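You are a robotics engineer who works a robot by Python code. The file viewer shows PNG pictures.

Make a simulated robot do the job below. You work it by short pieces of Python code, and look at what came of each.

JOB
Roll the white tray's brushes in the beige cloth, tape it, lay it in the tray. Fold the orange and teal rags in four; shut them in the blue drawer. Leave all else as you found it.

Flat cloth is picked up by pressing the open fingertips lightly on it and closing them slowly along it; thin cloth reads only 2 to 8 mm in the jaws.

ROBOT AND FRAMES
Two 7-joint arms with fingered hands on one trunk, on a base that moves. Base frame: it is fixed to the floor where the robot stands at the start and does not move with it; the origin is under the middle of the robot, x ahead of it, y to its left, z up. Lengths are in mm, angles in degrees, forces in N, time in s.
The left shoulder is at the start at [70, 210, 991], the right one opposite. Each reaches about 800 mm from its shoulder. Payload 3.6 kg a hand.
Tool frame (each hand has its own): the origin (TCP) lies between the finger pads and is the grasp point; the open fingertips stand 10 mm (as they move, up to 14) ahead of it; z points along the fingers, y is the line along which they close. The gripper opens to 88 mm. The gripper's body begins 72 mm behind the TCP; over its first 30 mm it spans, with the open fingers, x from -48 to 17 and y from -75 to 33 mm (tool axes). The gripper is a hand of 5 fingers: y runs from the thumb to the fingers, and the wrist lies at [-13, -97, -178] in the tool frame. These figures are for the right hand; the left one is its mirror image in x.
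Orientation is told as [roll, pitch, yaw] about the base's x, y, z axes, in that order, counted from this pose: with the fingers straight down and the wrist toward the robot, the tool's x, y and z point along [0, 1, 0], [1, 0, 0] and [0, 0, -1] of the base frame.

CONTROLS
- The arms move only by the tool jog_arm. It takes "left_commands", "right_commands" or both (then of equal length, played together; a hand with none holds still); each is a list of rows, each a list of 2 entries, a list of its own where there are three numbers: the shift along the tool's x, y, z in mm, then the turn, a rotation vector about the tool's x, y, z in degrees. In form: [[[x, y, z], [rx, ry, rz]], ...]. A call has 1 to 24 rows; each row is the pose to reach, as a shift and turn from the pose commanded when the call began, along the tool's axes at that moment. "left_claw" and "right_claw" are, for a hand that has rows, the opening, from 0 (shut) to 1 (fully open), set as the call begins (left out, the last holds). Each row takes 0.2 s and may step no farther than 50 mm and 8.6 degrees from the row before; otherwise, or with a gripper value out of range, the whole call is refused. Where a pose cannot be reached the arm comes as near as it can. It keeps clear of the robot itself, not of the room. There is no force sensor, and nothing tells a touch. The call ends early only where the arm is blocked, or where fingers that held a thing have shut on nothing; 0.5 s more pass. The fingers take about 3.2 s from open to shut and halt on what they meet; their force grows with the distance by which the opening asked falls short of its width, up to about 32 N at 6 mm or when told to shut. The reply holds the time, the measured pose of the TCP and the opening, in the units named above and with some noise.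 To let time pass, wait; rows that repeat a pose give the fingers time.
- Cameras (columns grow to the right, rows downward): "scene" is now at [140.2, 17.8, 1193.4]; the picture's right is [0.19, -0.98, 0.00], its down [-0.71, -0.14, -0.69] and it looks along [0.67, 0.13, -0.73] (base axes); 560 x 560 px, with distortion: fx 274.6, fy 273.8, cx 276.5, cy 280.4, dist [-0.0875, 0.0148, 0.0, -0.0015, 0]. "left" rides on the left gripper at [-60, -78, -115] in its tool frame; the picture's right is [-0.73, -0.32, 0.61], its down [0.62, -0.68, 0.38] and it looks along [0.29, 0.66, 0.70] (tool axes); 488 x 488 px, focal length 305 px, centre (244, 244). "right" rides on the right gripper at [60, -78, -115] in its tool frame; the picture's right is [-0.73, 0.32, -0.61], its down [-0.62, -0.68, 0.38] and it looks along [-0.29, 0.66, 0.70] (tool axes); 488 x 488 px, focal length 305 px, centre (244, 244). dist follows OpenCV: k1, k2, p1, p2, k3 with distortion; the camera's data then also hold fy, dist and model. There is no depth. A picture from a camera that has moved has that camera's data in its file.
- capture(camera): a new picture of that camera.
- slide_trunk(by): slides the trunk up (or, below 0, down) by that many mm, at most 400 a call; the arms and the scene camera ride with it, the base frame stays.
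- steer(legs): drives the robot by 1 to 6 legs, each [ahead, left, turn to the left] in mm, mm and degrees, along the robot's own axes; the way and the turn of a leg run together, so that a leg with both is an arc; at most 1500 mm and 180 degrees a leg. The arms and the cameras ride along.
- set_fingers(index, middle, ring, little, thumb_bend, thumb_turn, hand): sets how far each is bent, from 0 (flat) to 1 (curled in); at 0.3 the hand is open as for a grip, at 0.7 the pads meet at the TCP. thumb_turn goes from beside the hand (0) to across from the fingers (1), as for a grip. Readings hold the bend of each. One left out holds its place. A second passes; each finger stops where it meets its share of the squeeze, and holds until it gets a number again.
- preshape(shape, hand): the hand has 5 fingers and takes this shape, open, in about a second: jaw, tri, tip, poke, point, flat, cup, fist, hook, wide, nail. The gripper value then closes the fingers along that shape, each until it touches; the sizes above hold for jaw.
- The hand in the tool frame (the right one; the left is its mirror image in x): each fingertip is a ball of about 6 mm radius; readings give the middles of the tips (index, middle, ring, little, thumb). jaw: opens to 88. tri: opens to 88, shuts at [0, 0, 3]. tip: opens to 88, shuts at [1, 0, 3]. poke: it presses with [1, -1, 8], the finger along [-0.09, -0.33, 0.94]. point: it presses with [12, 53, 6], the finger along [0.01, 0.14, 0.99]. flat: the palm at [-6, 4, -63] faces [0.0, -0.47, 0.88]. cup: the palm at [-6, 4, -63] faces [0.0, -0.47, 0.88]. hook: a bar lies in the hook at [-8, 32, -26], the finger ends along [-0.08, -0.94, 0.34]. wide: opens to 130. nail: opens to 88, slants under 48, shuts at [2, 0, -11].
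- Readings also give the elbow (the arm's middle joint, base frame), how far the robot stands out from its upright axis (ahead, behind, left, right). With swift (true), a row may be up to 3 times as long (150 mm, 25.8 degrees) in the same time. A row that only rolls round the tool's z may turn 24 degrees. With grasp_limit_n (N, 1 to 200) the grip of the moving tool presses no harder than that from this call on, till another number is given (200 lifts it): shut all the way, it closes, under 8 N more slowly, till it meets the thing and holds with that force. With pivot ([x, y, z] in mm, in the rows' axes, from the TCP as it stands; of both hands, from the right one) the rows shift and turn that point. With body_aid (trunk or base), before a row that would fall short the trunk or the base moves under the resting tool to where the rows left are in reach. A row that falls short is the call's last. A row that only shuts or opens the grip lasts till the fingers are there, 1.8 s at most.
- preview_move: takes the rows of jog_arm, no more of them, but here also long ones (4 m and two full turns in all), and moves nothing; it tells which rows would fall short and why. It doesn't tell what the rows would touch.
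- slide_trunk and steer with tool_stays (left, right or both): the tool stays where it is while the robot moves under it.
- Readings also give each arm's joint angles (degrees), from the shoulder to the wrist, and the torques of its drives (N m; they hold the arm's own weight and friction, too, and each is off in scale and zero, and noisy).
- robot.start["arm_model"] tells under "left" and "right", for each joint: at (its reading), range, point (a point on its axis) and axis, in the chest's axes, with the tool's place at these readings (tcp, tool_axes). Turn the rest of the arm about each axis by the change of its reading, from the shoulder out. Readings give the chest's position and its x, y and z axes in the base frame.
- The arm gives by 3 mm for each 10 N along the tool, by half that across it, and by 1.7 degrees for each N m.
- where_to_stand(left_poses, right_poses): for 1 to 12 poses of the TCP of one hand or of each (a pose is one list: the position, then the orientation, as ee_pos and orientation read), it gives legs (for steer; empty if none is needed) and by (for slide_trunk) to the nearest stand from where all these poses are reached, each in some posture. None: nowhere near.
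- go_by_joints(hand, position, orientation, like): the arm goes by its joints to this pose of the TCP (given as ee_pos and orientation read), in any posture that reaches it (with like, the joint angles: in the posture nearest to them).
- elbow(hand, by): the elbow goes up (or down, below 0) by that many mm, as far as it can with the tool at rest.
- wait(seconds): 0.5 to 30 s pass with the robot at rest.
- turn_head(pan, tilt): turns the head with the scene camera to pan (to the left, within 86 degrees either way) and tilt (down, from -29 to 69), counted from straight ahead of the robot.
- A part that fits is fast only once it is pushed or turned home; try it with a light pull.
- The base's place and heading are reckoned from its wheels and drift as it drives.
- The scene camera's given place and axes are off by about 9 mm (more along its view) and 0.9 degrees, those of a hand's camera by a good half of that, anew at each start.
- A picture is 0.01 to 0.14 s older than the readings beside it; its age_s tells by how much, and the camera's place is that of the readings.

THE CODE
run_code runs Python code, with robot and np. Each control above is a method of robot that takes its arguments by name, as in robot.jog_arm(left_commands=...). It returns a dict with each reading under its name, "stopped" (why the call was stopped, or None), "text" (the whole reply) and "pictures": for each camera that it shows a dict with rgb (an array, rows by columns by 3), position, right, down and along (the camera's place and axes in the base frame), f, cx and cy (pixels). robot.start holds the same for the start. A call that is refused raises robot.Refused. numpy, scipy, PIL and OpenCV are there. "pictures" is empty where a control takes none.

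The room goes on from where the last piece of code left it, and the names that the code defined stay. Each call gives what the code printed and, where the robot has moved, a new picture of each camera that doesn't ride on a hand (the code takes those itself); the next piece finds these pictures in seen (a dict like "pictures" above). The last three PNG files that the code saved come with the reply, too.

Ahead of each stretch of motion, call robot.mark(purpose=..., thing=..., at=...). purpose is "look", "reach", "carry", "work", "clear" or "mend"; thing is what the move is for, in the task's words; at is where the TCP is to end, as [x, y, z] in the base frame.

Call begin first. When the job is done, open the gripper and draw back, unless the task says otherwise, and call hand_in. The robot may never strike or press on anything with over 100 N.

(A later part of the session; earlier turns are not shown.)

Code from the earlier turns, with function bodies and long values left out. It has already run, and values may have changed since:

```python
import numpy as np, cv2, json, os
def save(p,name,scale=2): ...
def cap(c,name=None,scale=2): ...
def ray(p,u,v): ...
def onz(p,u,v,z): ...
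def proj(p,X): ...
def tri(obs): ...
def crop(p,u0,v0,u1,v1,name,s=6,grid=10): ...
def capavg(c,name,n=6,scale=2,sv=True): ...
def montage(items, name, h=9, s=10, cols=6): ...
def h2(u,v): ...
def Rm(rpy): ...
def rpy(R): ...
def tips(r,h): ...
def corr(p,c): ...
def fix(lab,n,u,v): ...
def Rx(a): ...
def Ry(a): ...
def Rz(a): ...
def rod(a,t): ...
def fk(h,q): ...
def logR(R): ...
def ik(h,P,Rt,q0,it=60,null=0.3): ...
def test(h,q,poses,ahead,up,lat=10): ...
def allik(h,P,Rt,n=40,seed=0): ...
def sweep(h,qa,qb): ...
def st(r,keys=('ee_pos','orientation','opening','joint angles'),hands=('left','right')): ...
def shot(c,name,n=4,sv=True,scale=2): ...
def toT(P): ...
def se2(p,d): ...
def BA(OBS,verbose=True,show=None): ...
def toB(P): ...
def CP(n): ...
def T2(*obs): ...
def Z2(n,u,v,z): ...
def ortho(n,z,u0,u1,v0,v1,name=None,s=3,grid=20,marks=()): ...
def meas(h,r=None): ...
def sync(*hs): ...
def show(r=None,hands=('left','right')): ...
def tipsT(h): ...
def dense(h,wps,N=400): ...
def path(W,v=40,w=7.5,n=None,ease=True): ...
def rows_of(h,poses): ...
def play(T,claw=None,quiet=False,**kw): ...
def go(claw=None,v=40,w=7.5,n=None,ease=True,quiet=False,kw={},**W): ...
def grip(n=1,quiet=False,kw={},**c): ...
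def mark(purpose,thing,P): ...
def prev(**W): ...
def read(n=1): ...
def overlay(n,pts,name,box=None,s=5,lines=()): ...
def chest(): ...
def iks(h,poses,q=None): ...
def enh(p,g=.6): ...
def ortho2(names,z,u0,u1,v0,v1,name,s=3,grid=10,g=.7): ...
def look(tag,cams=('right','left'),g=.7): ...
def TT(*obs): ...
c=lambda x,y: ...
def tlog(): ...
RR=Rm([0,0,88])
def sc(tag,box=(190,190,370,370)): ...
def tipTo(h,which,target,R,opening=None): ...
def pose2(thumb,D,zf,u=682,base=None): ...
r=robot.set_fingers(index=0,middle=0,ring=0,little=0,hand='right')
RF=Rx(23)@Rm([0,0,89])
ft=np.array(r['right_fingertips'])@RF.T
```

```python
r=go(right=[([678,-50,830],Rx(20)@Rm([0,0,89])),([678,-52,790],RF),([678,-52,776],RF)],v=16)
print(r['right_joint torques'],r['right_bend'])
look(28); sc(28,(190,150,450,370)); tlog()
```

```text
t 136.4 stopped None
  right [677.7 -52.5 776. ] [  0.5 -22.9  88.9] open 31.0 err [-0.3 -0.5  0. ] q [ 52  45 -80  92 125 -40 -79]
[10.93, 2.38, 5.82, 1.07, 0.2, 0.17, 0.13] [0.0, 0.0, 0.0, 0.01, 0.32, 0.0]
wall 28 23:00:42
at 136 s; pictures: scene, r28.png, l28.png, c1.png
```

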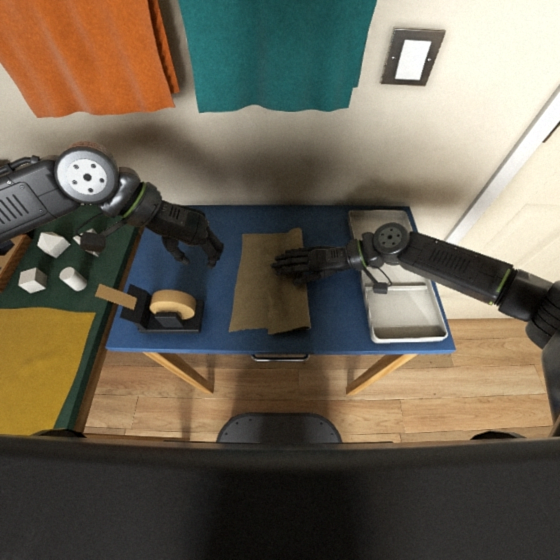

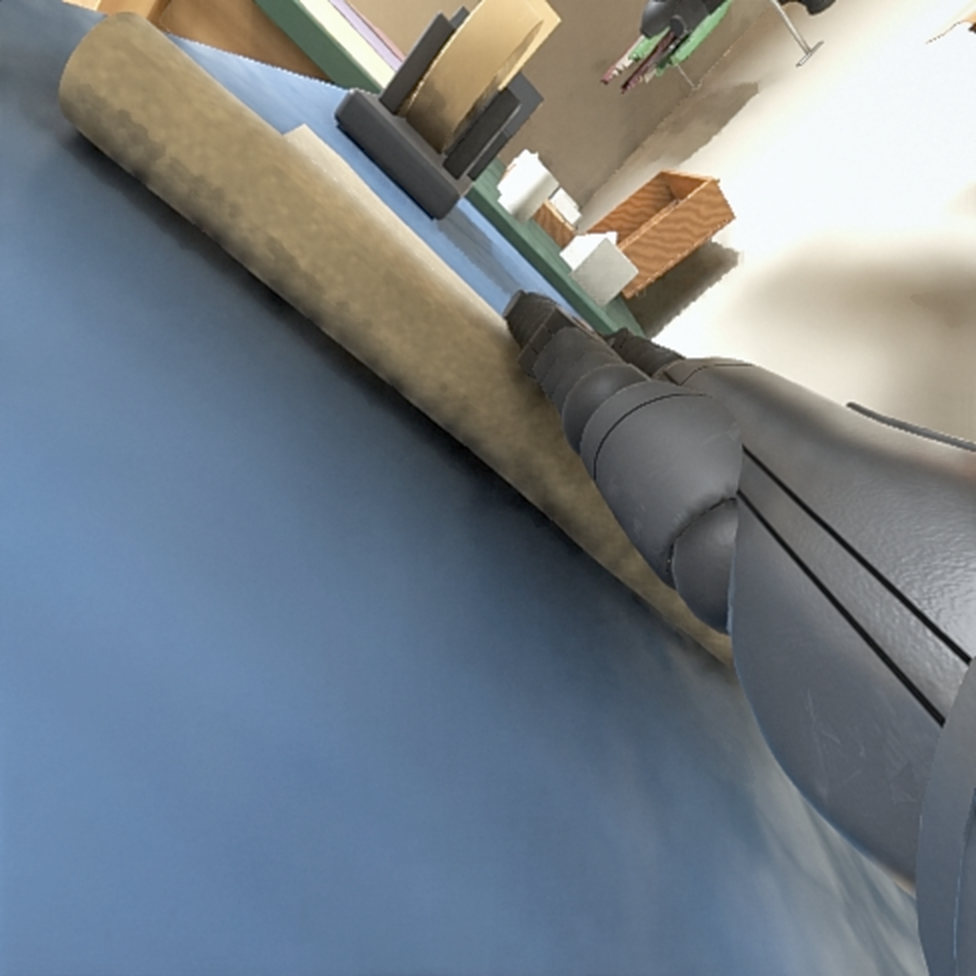

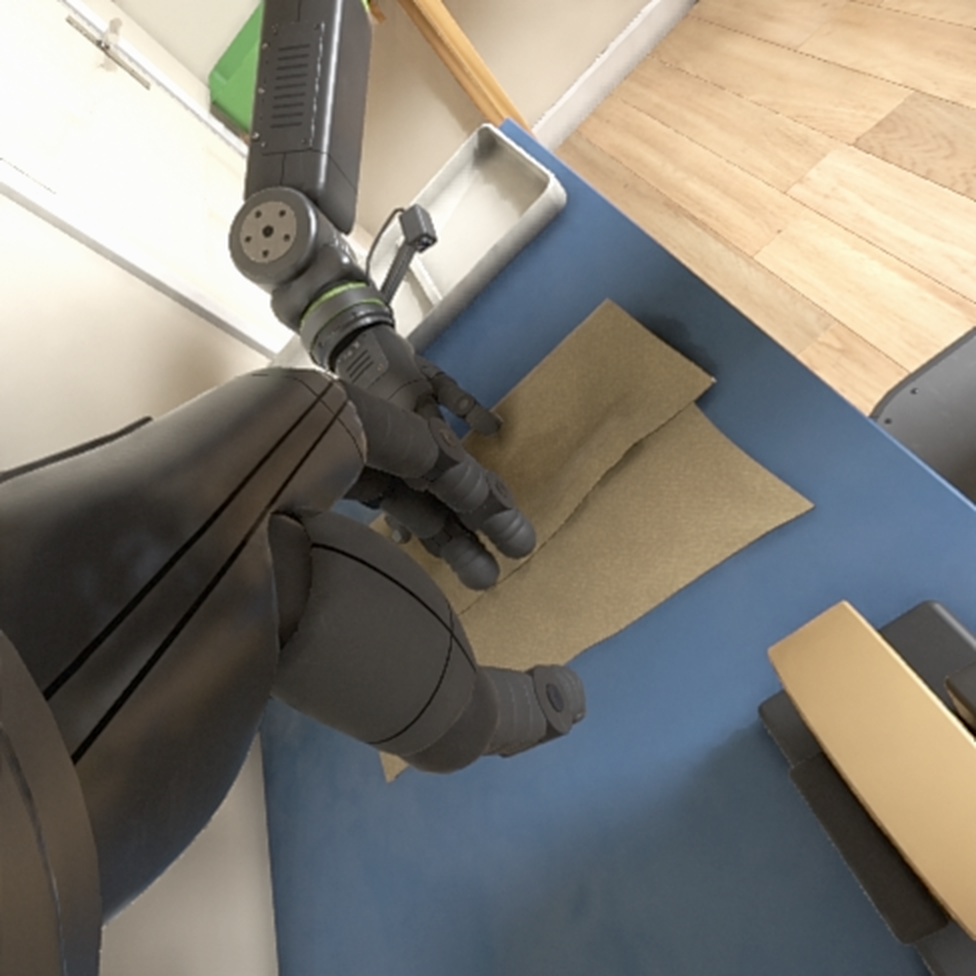

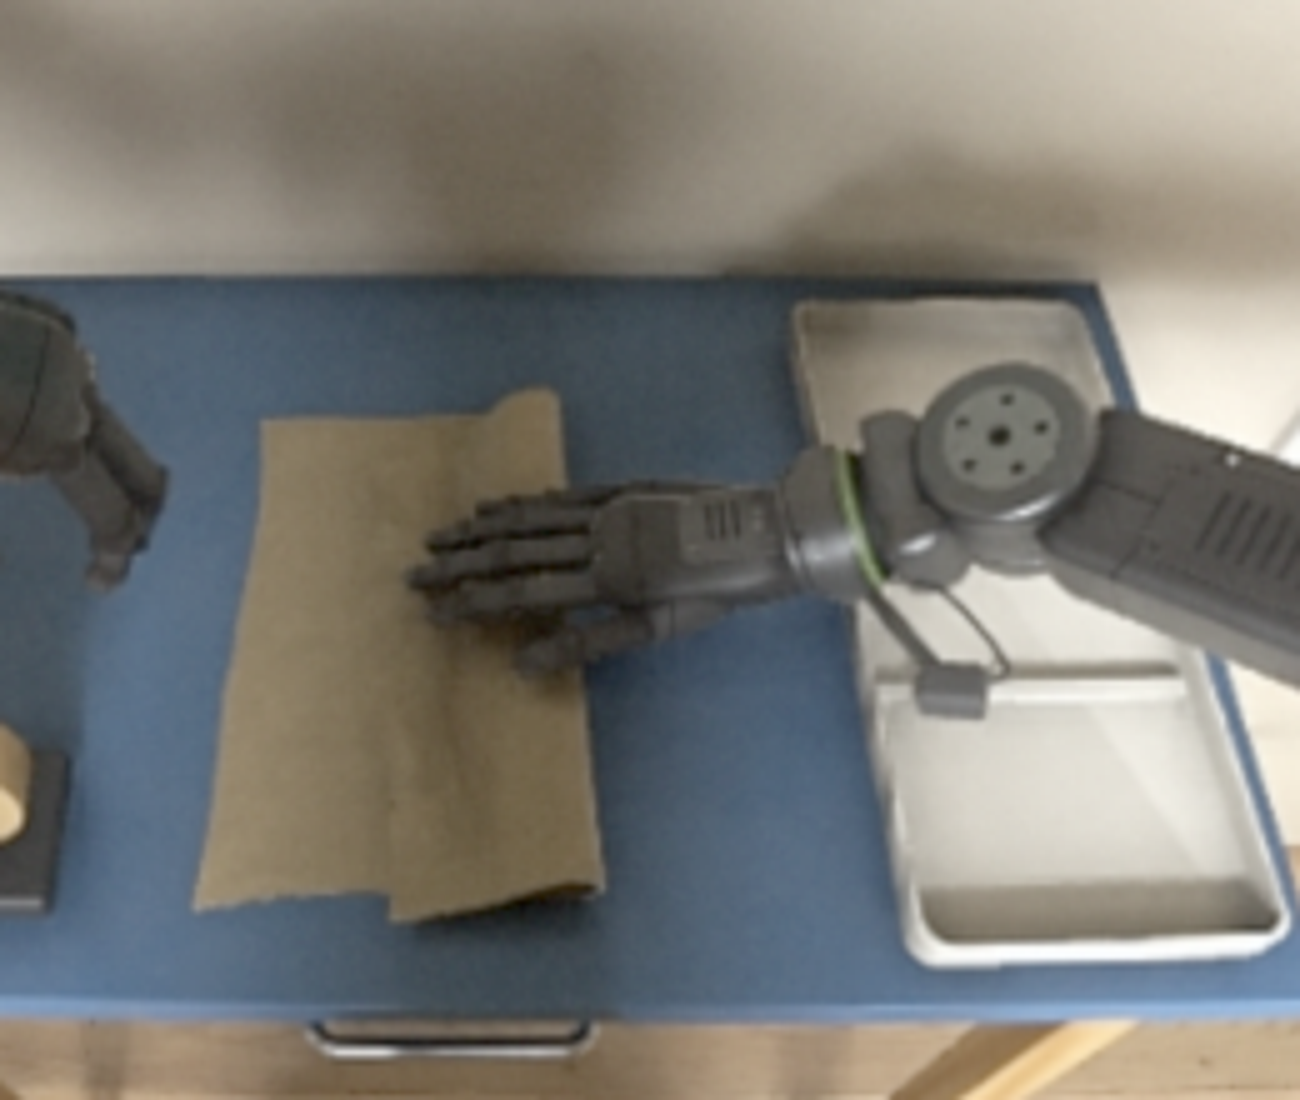

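```python
def onv(n,u,v,vv):
    o,d=ray(CP(n),*h2(u,v)); return o+d*(vv-o[1])/d[1]
for px in ((200,62),(330,172),(420,248),(500,315)): print(onv('r28',*px,-20))
r=go(right=[([678,-52,770.5],RF)],v=3)
print(r['right_joint torques'],r['right_bend'],r['right_fingertips'])
look(29,('right',)); tlog()
```

```text
[557.1 -20.  821.7]
[589.  -20.  823.6]
[613.8 -20.  825.2]
[638.  -20.  826.9]
t 137.3 stopped None
  right [677.4 -52.6 772. ] [  0.4 -22.9  88.9] open 31.0 err [-0.6 -0.6  1.5] q [ 51  45 -79  91 125 -40 -80]
[10.02, 3.02, 5.22, 0.69, 0.1, -0.11, 0.07] [0.0, 0.0, 0.0, 0.0, 0.32, 0.0] [[10.1, 80.5, -21.7], [-8.8, 88.7, -16.6], [-26.2, 82.1, -20.5], [-45.6, 61.9, -28.9], [34.8, 47.9, -40.2]]
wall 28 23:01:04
at 137 s; pictures: scene, r29.png
```

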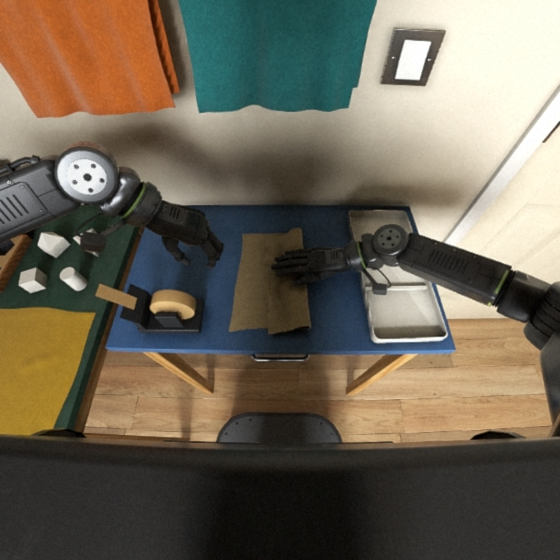

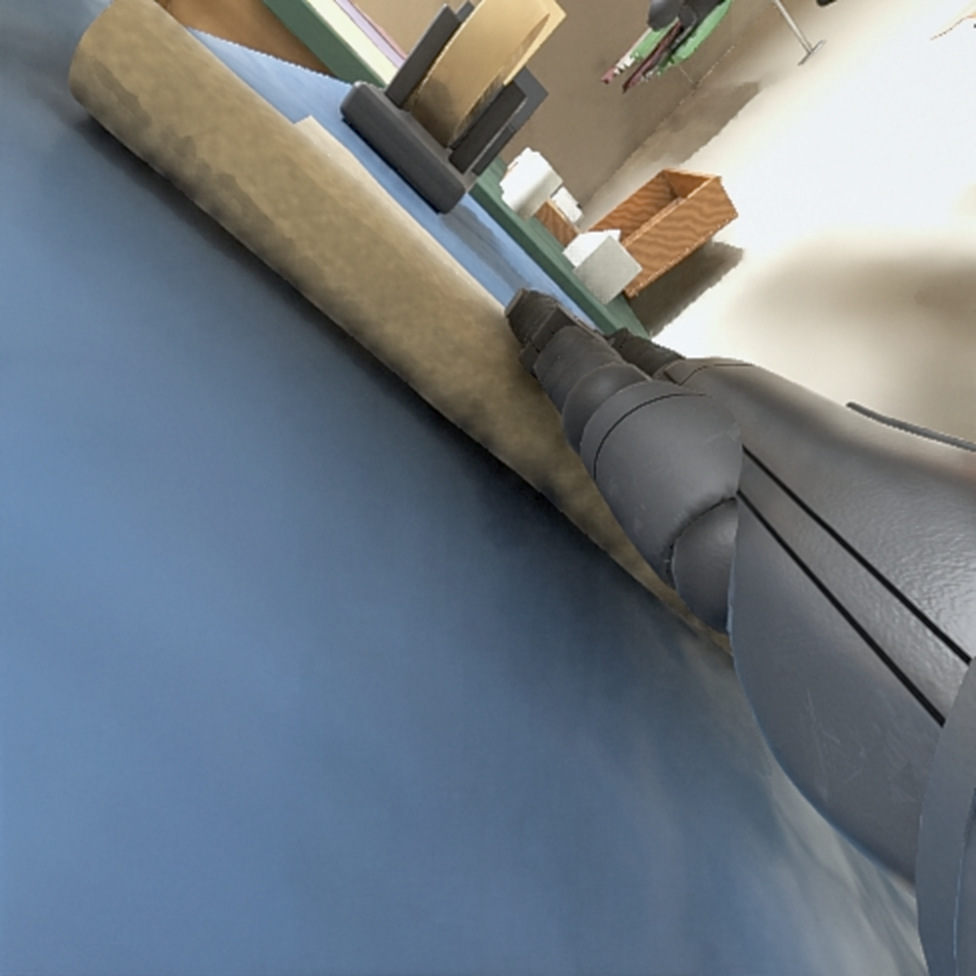

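```python
mark('work','beige cloth',[678,-120,777])
r=go(right=[([678,-88,773.5],RF)],v=5)
print(r['right_joint torques'])
look(30); sc(30,(190,150,450,370)); tlog()
```

```text
t 139.7 stopped None
  right [677.5 -89.  773.4] [  0.4 -22.9  88.9] open 30.8 err [-0.5 -1.  -0.1] q [ 50  49 -78  90 128 -44 -84]
[10.41, 4.13, 5.98, 0.92, 0.34, -0.07, 0.12]
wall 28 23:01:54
at 140 s; pictures: scene, r30.png, l30.png, c1.png
```

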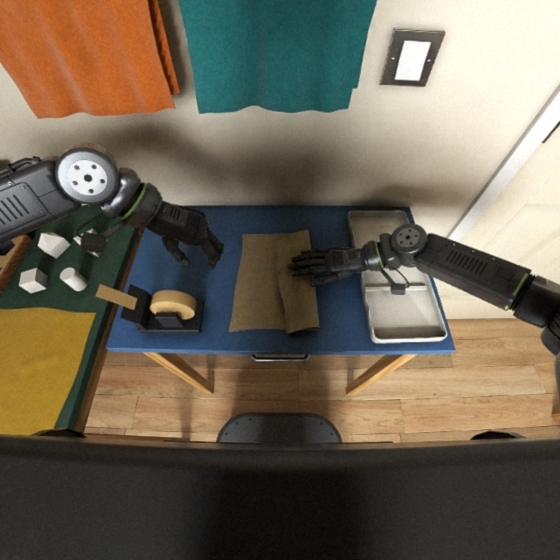

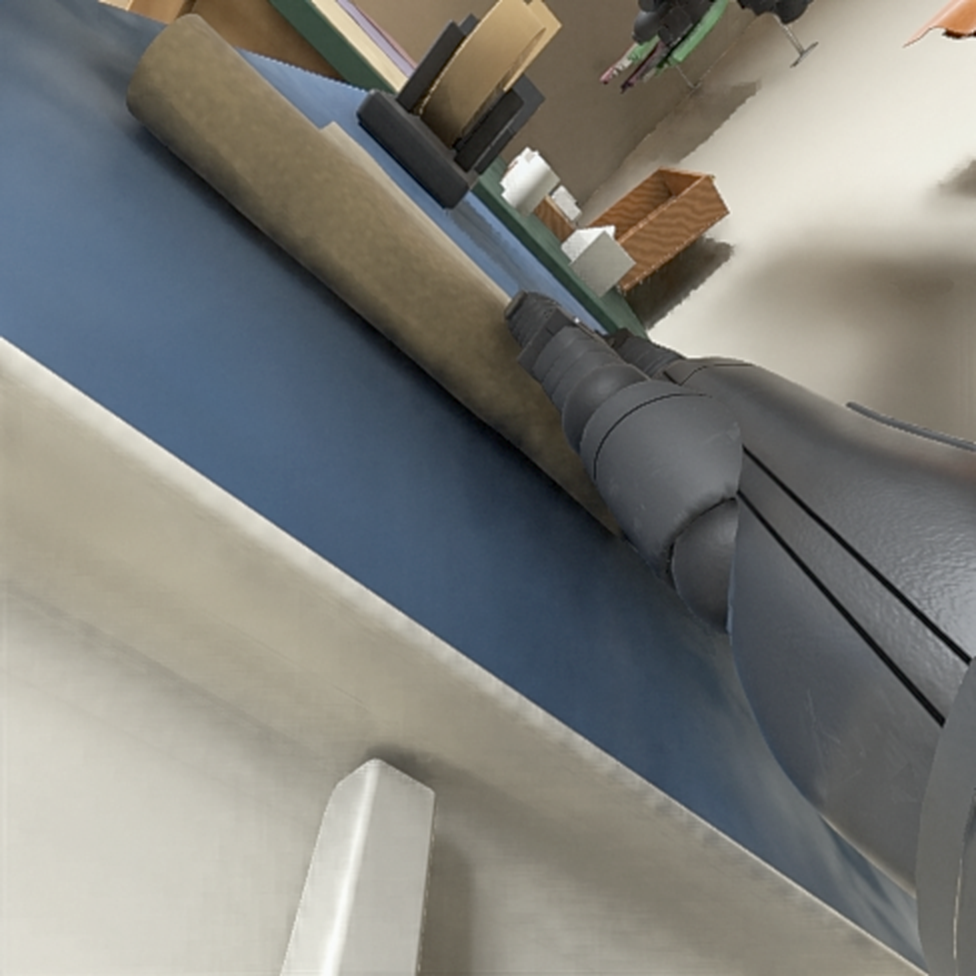

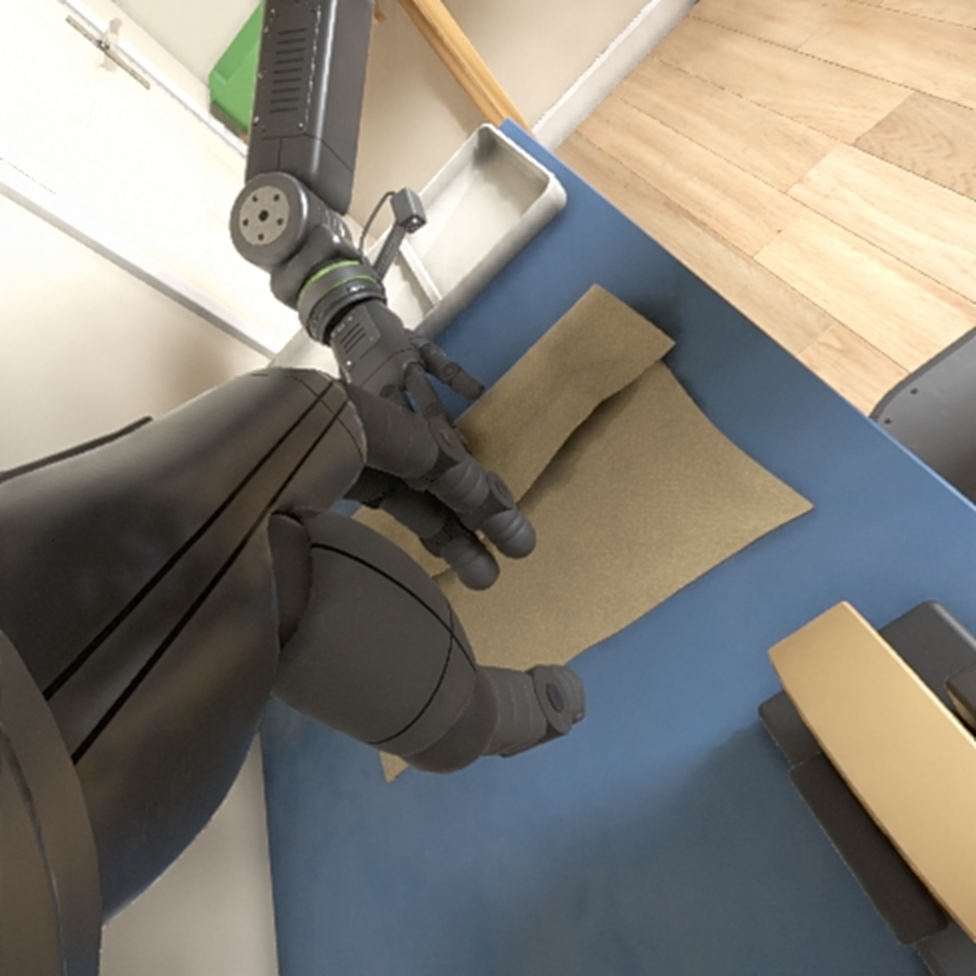

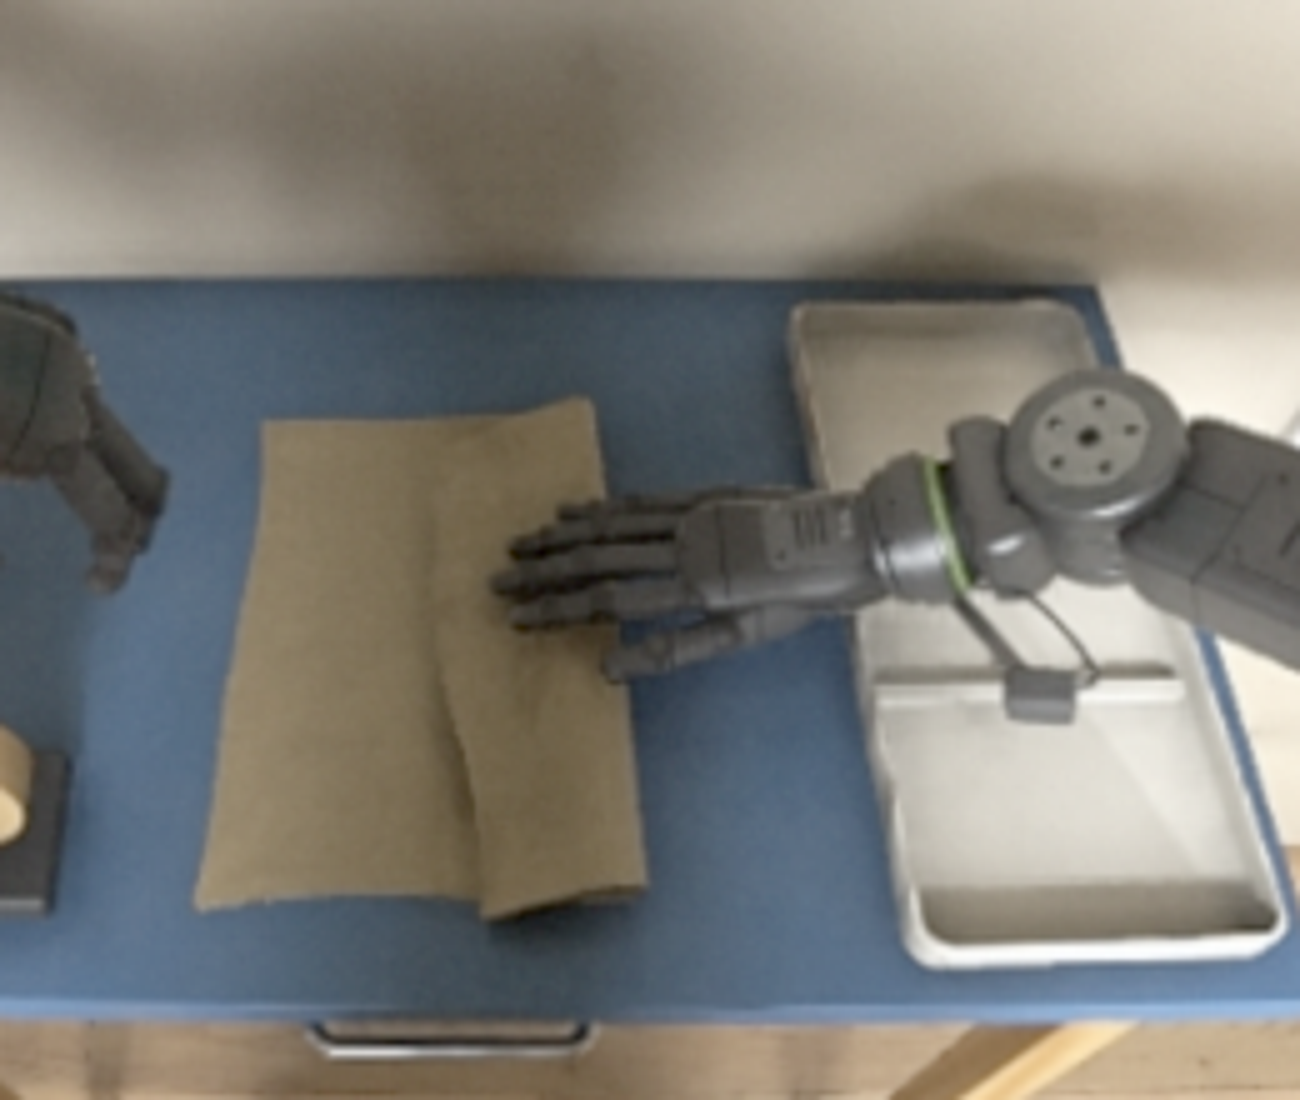

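```python
r=go(right=[([678,-105,773.5],RF)],v=5)
mark('clear','beige cloth',[678,-100,800])
r=go(right=[([678,-104,800],RF)],v=7)
look(31); sc(31,(190,150,450,370)); tlog()
```

```text
t 141.7 stopped None
  right [ 677.7 -105.6  773.2] [  0.4 -22.9  88.9] open 30.8 err [-0.3 -0.6 -0.3] q [ 49  51 -76  90 130 -46 -86]
t 144.0 stopped None
  right [ 677.8 -103.9  800. ] [  0.4 -22.9  88.9] open 30.8 err [-0.2  0.1  0. ] q [ 51  53 -76  94 128 -46 -82]
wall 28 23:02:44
at 144 s; pictures: scene, r31.png, l31.png, c1.png
```

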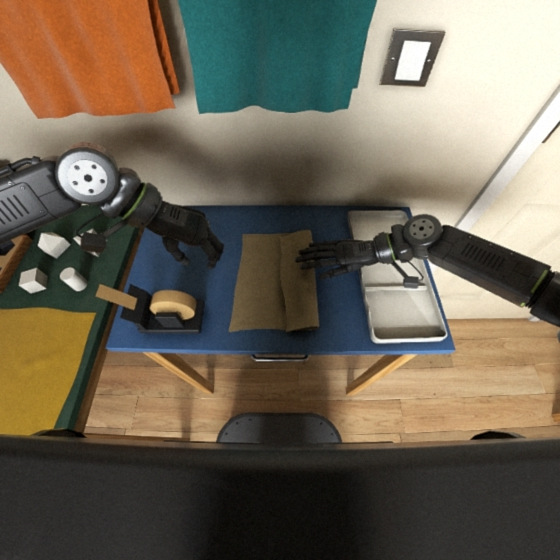

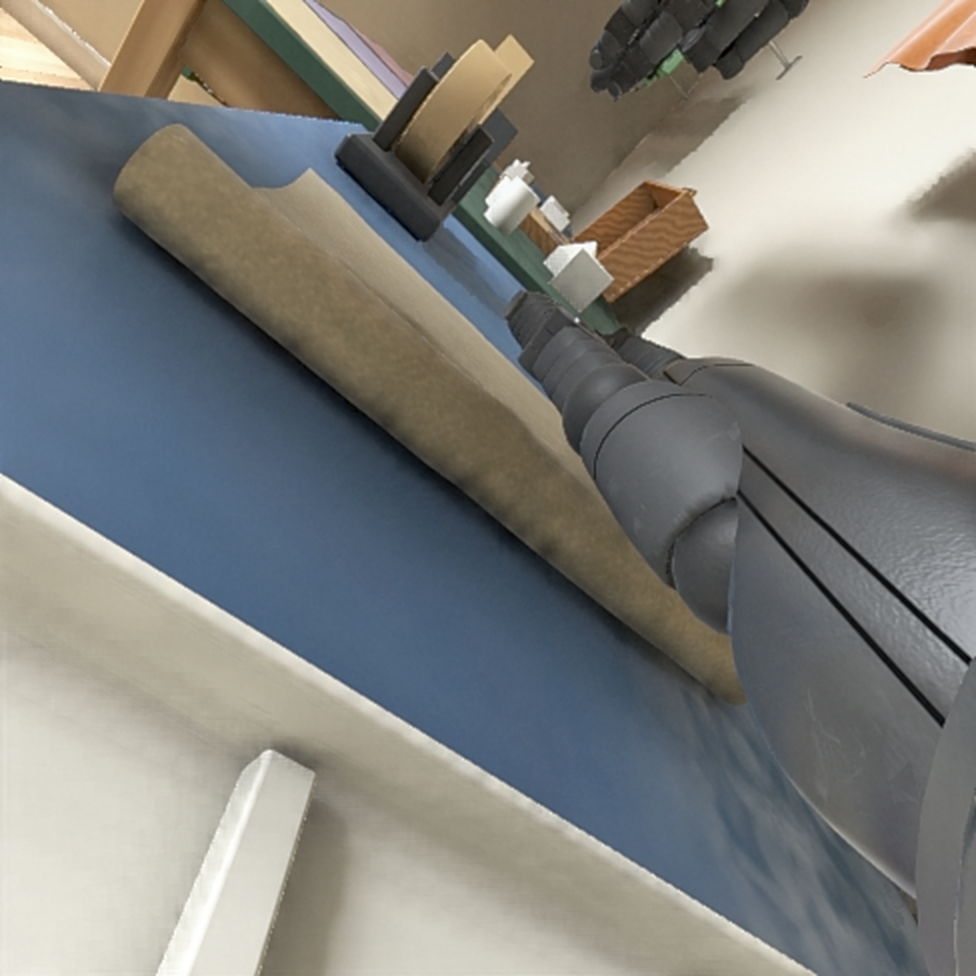

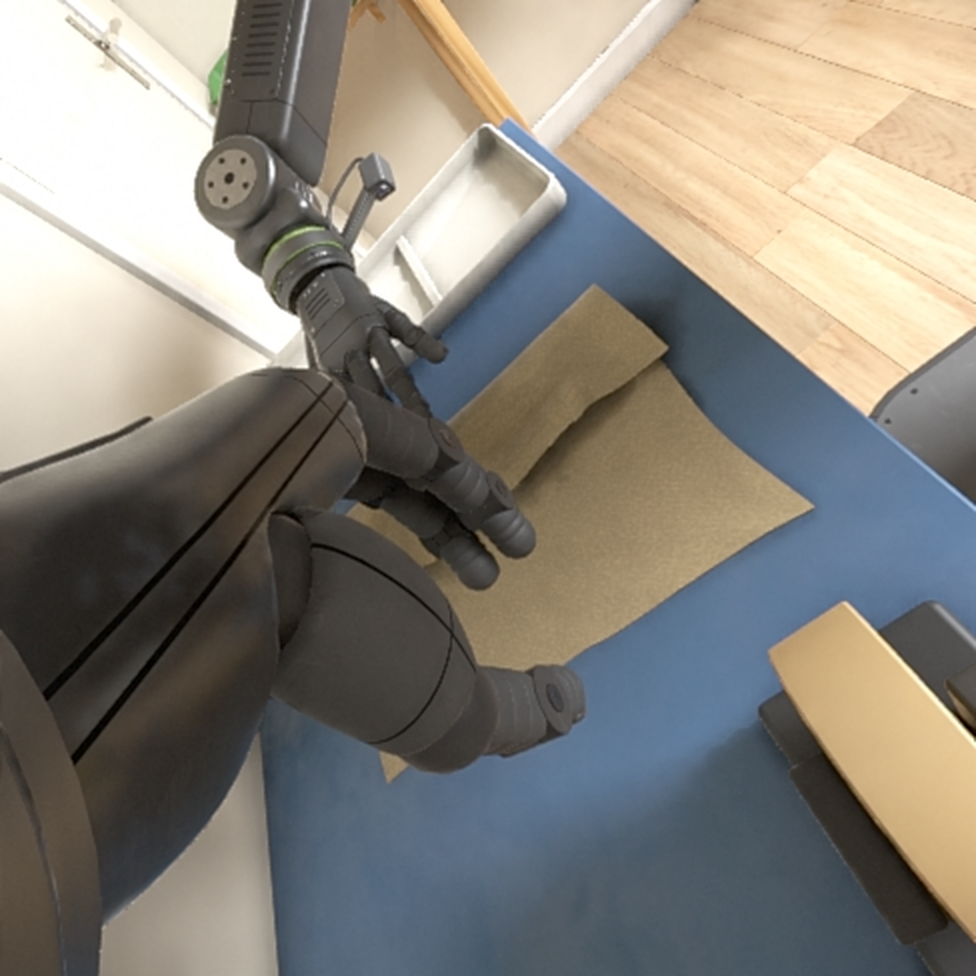

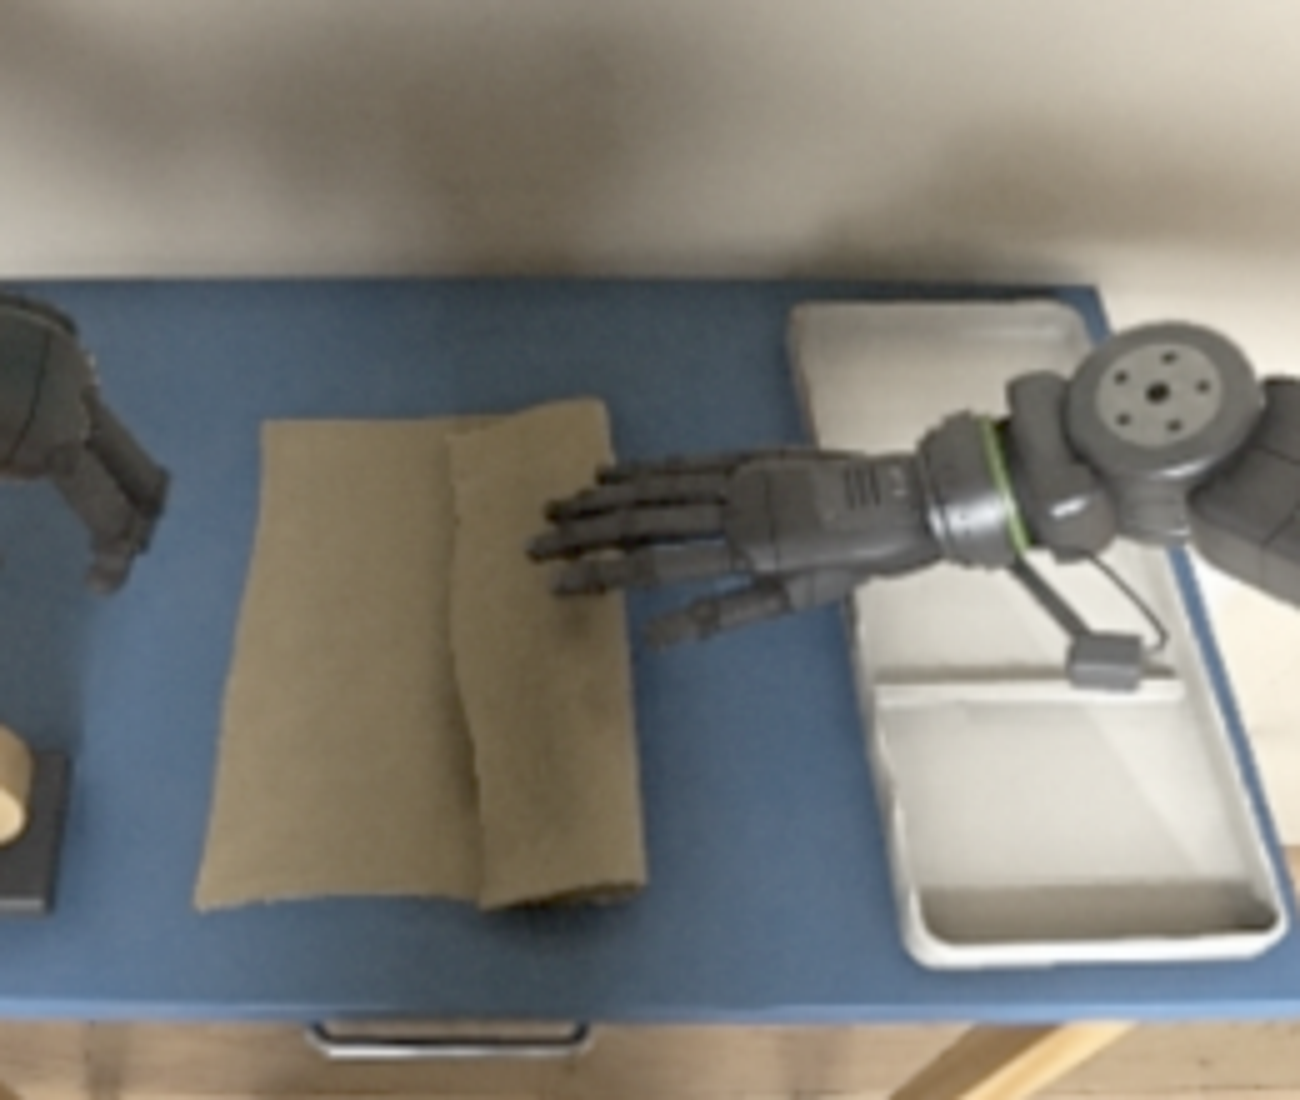

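```python
RL=Rx(0.5)@Rm([0,0,-92]); RR=Rm([0,0,88])
iks('left',[([607,72,811],RL),([607,0,862],Rx(12)@RL),([607,-62,836],Rx(35)@RL)])
iks('right',[([738,62,811],RR),([738,0,862],Rx(8)@RR),([738,-62,836],Rx(22)@RR)])
mark('reach','beige cloth',[738,62,810])
r=go(right=[([690,-80,850],Rx(15)@RR),([712,-35,885],Rx(6)@RR)],v=30,quiet=True)
r=robot.preshape(shape='tri',hand='right'); show(r,['right'])
r=go(right=[([730,30,872],RR),([738,60,850],RR),([738,62,826],RR)],left=[([615,115,900],RL),([607,76,855],RL),([607,71,826],RL)],n=10,claw={'left':54,'right':55})
print(tipsT('right')[[0,1,4]]); print(tipsT('left')[[0,1,4]])
look(32); ortho2(['r32','l32'],803,520,830,-80,130,'c1.png',s=3,g=.8); tlog()
```

```text
left [607  72 811] q [ 60.  47. -83. 116.  83. -52. -31.] err 0.0 0.0 elbow [ 492.  425. 1029.] wrist [623. 167. 990.]
   left [607   0 862] q [ 83.  28. -98. 113.  83. -58.  -7.] err 0.0 0.0 elbow [ 573.  340. 1103.] wrist [ 623.   56. 1056.]
   left [607 -62 836] q [  92.   -1. -111.   91.   93.  -67.   -1.] err 0.0 0.0 elbow [ 599.  185. 1143.] wrist [ 623.  -87. 1037.]
   right [738  62 811] q [ 66.  18. -82.  76.  90. -54. -38.] err 0.0 0.0 elbow [ 572. -267. 1024.] wrist [747. -35. 989.]
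   right [738   0 862] q [ 65.  31. -75.  87.  99. -55. -45.] err 0.0 0.0 elbow [ 549. -337. 1033.] wrist [ 747. -121. 1025.]
   right [738 -62 836] q [ 48.  38. -56.  83. 110. -59. -68.] err 0.0 0.0 elbow [ 496. -369.  979.] wrist [ 747. -219.  964.]
t 146.5 stopped None
  right [711.7 -35.2 884.8] [ 0.2 -6.  88. ] open 84.1 err [-0.3 -0.2 -0.2] q [ 77  41 -88  98 106 -49 -42]
t 149.3 stopped None
  right [737.8  62.5 825.9] [ 0.1  0.  88.1] open 55.3 err [-0.2  0.5 -0.1] q [ 76  19 -93  79  99 -48 -36]
  left [607.2  71.  826. ] [ -0.    0.5 -92. ] open 55.1 err [ 0.2 -0.   0. ] q [ 69  48 -92 118  86 -48 -28]
[[732.4  96.9 822.4]
 [747.   95.3 823.1]
 [736.9  28.5 823.3]]
[[598.9  37.7 822.5]
 [613.2  37.5 821.7]
 [608.5 104.9 823. ]]
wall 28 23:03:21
at 149 s; pictures: scene, r32.png, l32.png, c1.png
```

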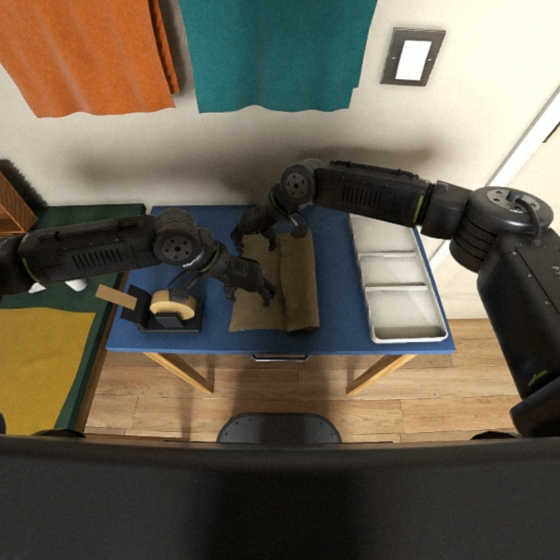

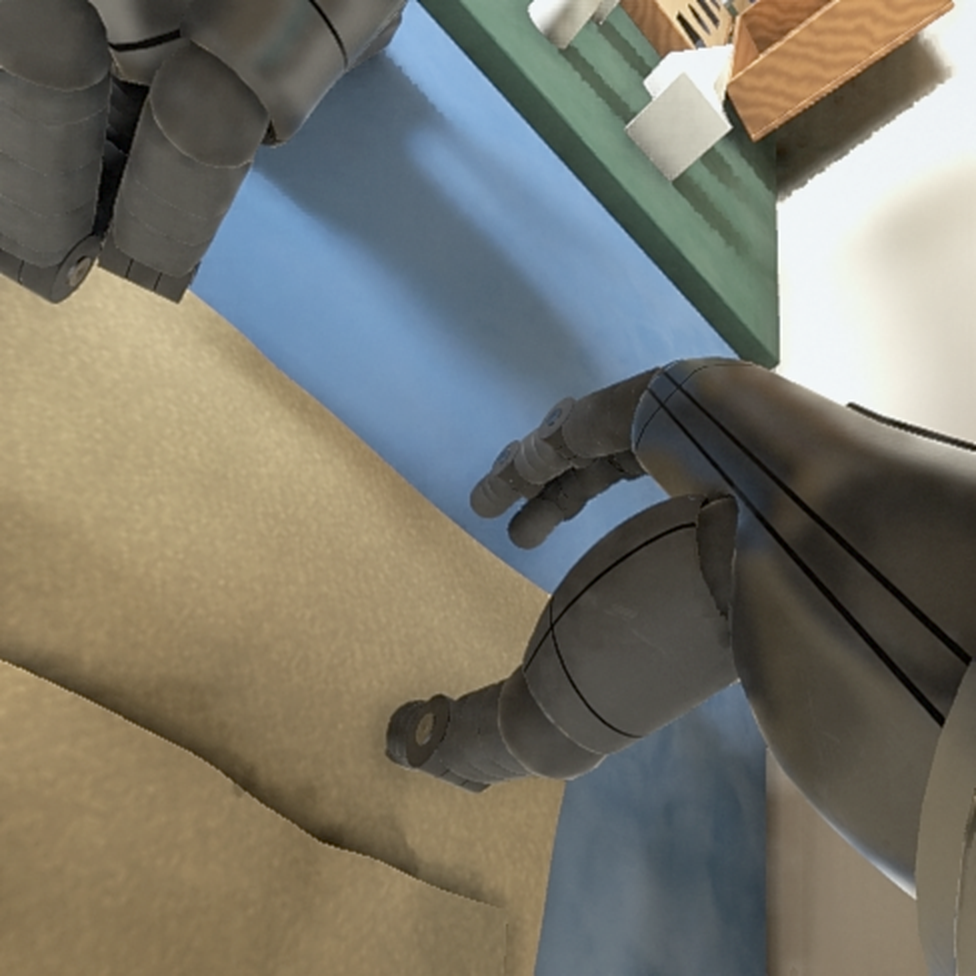

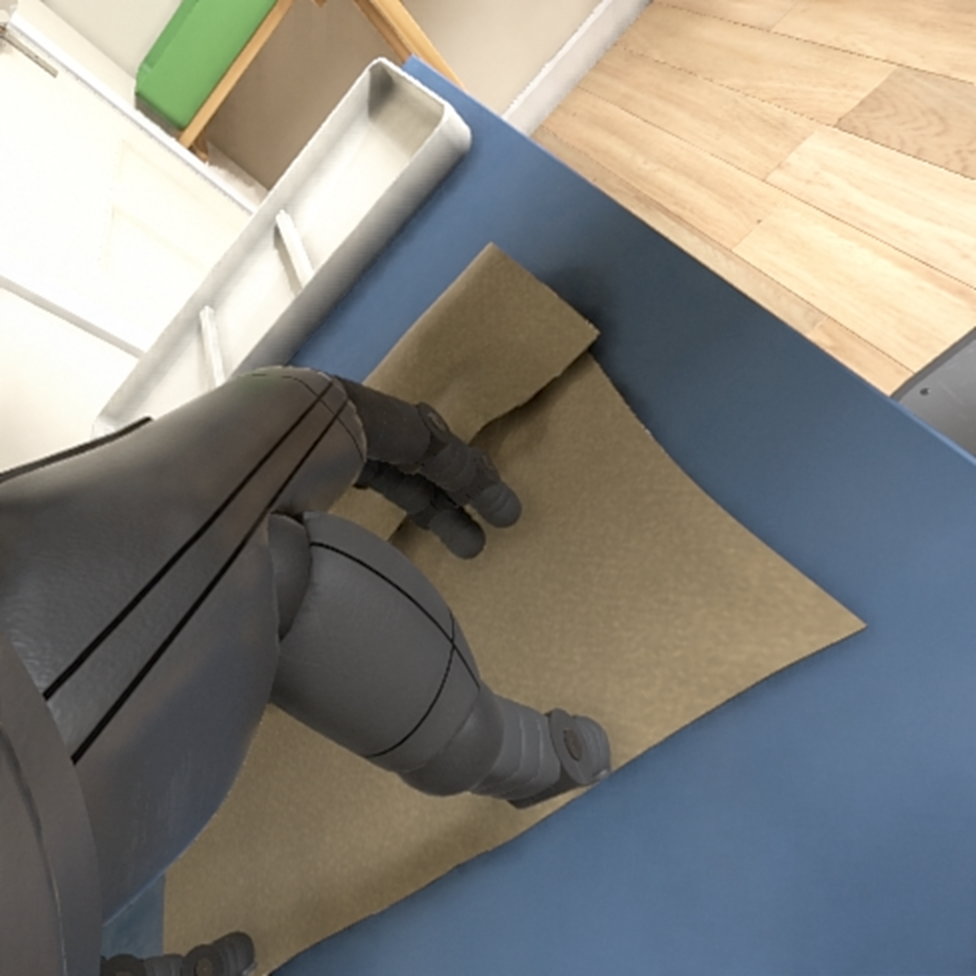

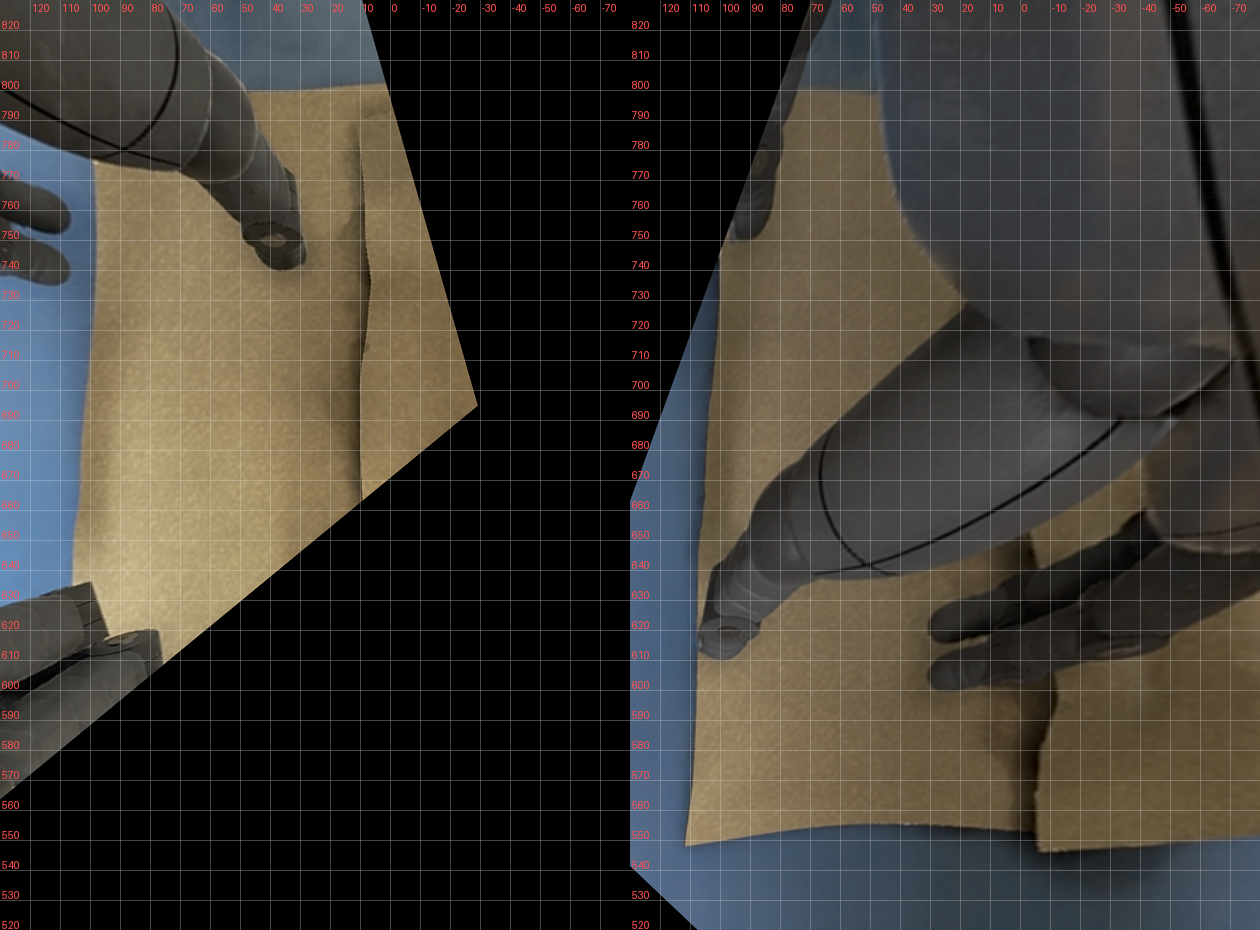

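```python
r=go(right=[([738,59,816],RR),([738,59,808],RR)],left=[([607,67.5,816],RL),([607,67.5,808.5],RL)],v=6)
mark('work','beige cloth',[738,40,809])
r=go(right=[([738,48,808],RR)],left=[([607,56.5,808.5],RL)],n=7,ease=False,claw={'left':24,'right':24},kw=dict(grasp_limit_n=7))
r=go(right=[([738,41,808.5],RR)],left=[([607,49.5,809],RL)],n=5,claw={'left':0,'right':0},kw=dict(grasp_limit_n=15))
print(r['right_fingertips'],r['left_fingertips'])
look(33); tlog()
```

```text
t 151.0 stopped None
  right [738.2  59.4 809.7] [ 0.  -0.2 88.1] open 55.1 err [0.2 0.4 1.7] q [ 73  19 -93  77  99 -47 -39]
  left [607.1  66.9 810.4] [  0.1   0.3 -91.9] open 55.1 err [ 0.1 -0.6  1.9] q [ 67  47 -92 116  84 -47 -28]
t 153.0 stopped None
  right [737.5  48.8 809.6] [ 0.1 -0.1 88.1] open 17.5 err [-0.5  0.8  1.6] q [ 74  21 -94  79 100 -46 -39]
  left [607.4  56.4 810.2] [  0.    0.5 -91.9] open 16.0 err [ 0.4 -0.1  1.7] q [ 67  45 -92 116  83 -47 -26]
t 154.6 stopped None
  right [737.8  41.6 809.2] [ 0.1 -0.1 88.1] open 6.8 err [-0.2  0.6  0.7] q [ 74  22 -94  79 100 -46 -40]
  left [607.7  49.6 810.3] [ -0.    0.5 -92. ] open 5.0 err [0.7 0.1 1.3] q [ 67  44 -92 115  82 -47 -25]
[[8.0, 7.7, 1.4], [-8.8, 4.7, 2.2], [-20.8, -4.0, -55.1], [-31.0, -5.7, -59.1], [2.7, -3.4, -0.5]] [[-6.3, 5.9, 3.4], [7.7, 6.6, 2.2], [21.3, -4.1, -54.7], [30.5, -5.0, -58.4], [-1.2, -4.7, 0.9]]
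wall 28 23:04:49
at 155 s; pictures: scene, r33.png, l33.png
```

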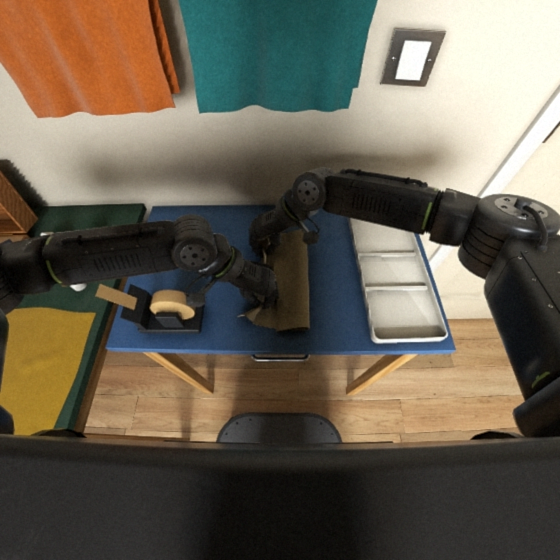

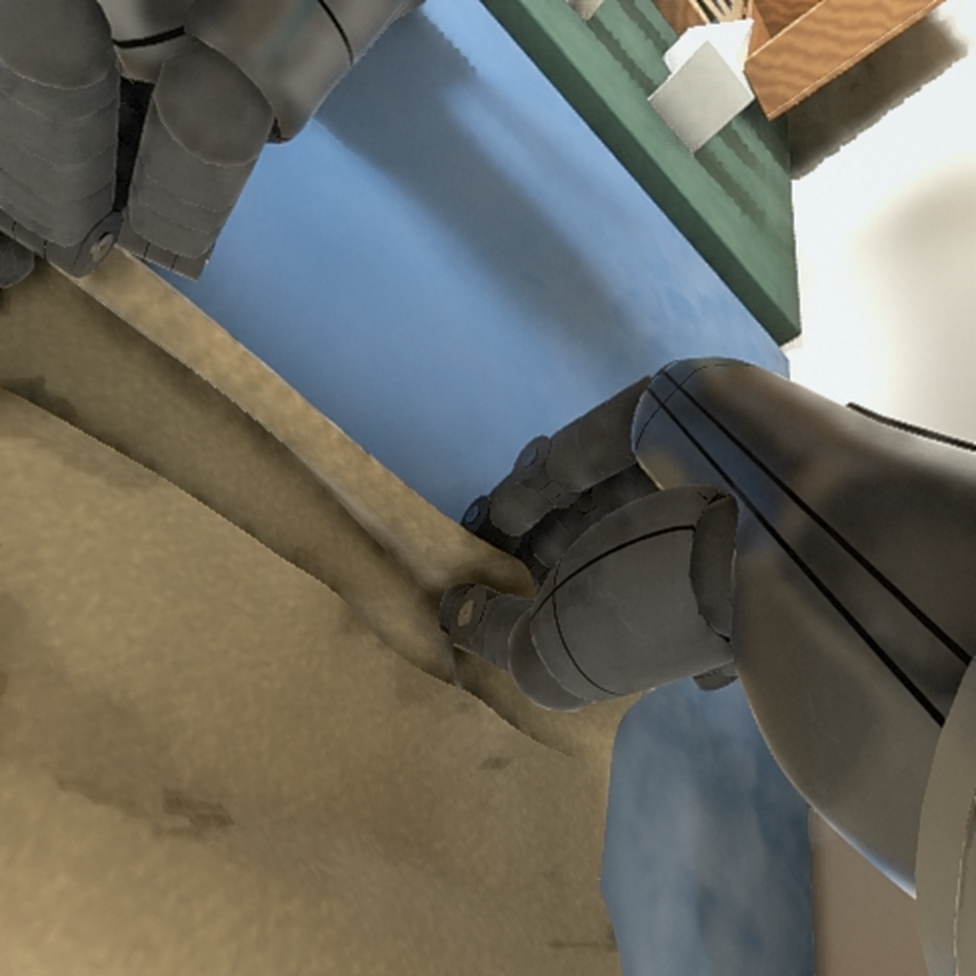

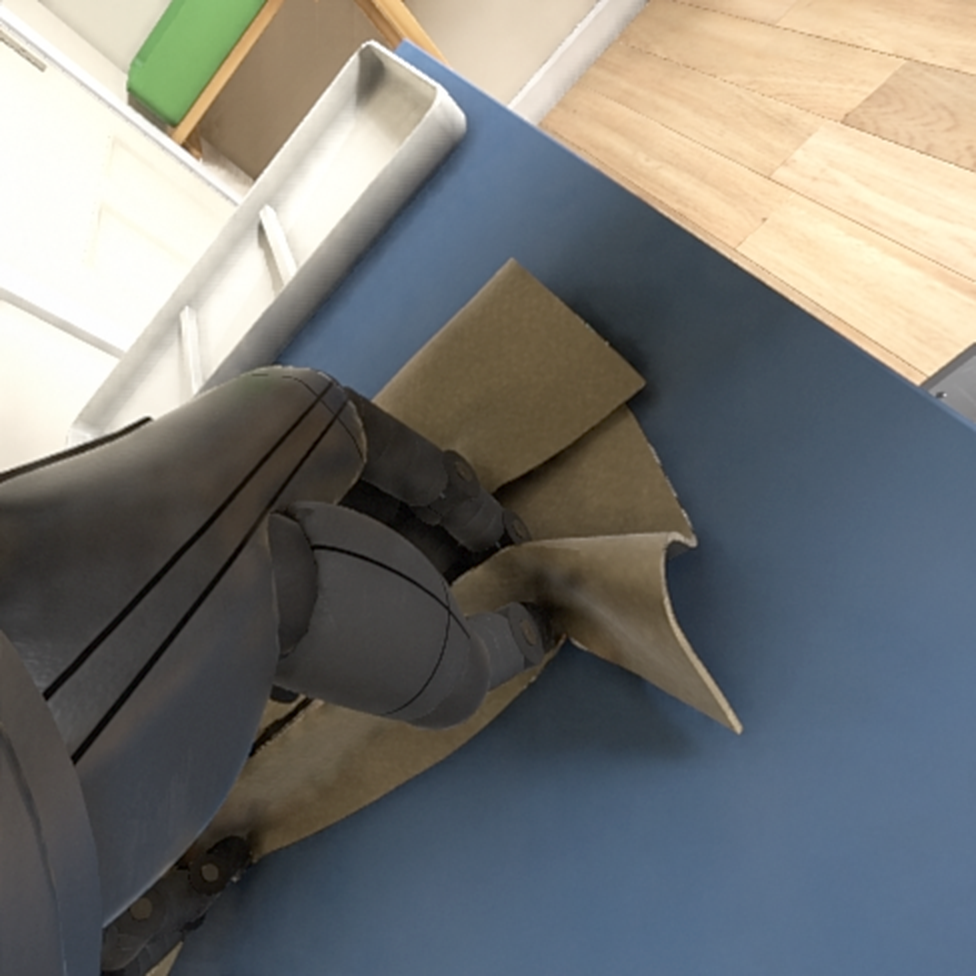

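```python
mark('work','beige cloth',[738,-42,836])
r=go(right=[([738,36,832],RR),([738,18,855],Rx(4)@RR),([738,-10,860],Rx(10)@RR)],left=[([607,43,832],RL),([607,22,855],Rx(6)@RL),([607,-8,860],Rx(15)@RL)],v=9,w=4)
look(34); sc(34); tlog()
```

```text
t 157.8 stopped None
  right [737.5 -10.4 860.1] [  0.5 -10.1  88. ] open 4.7 err [-0.5 -0.4  0.1] q [ 72  35 -86  88 110 -47 -50]
  left [607.8  -8.2 860. ] [ -0.2  15.5 -91.9] open 3.6 err [ 0.8 -0.2  0. ] q [ 78  26 -93 112  79 -66  -6]
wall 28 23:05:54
at 158 s; pictures: scene, r34.png, l34.png, c1.png
```

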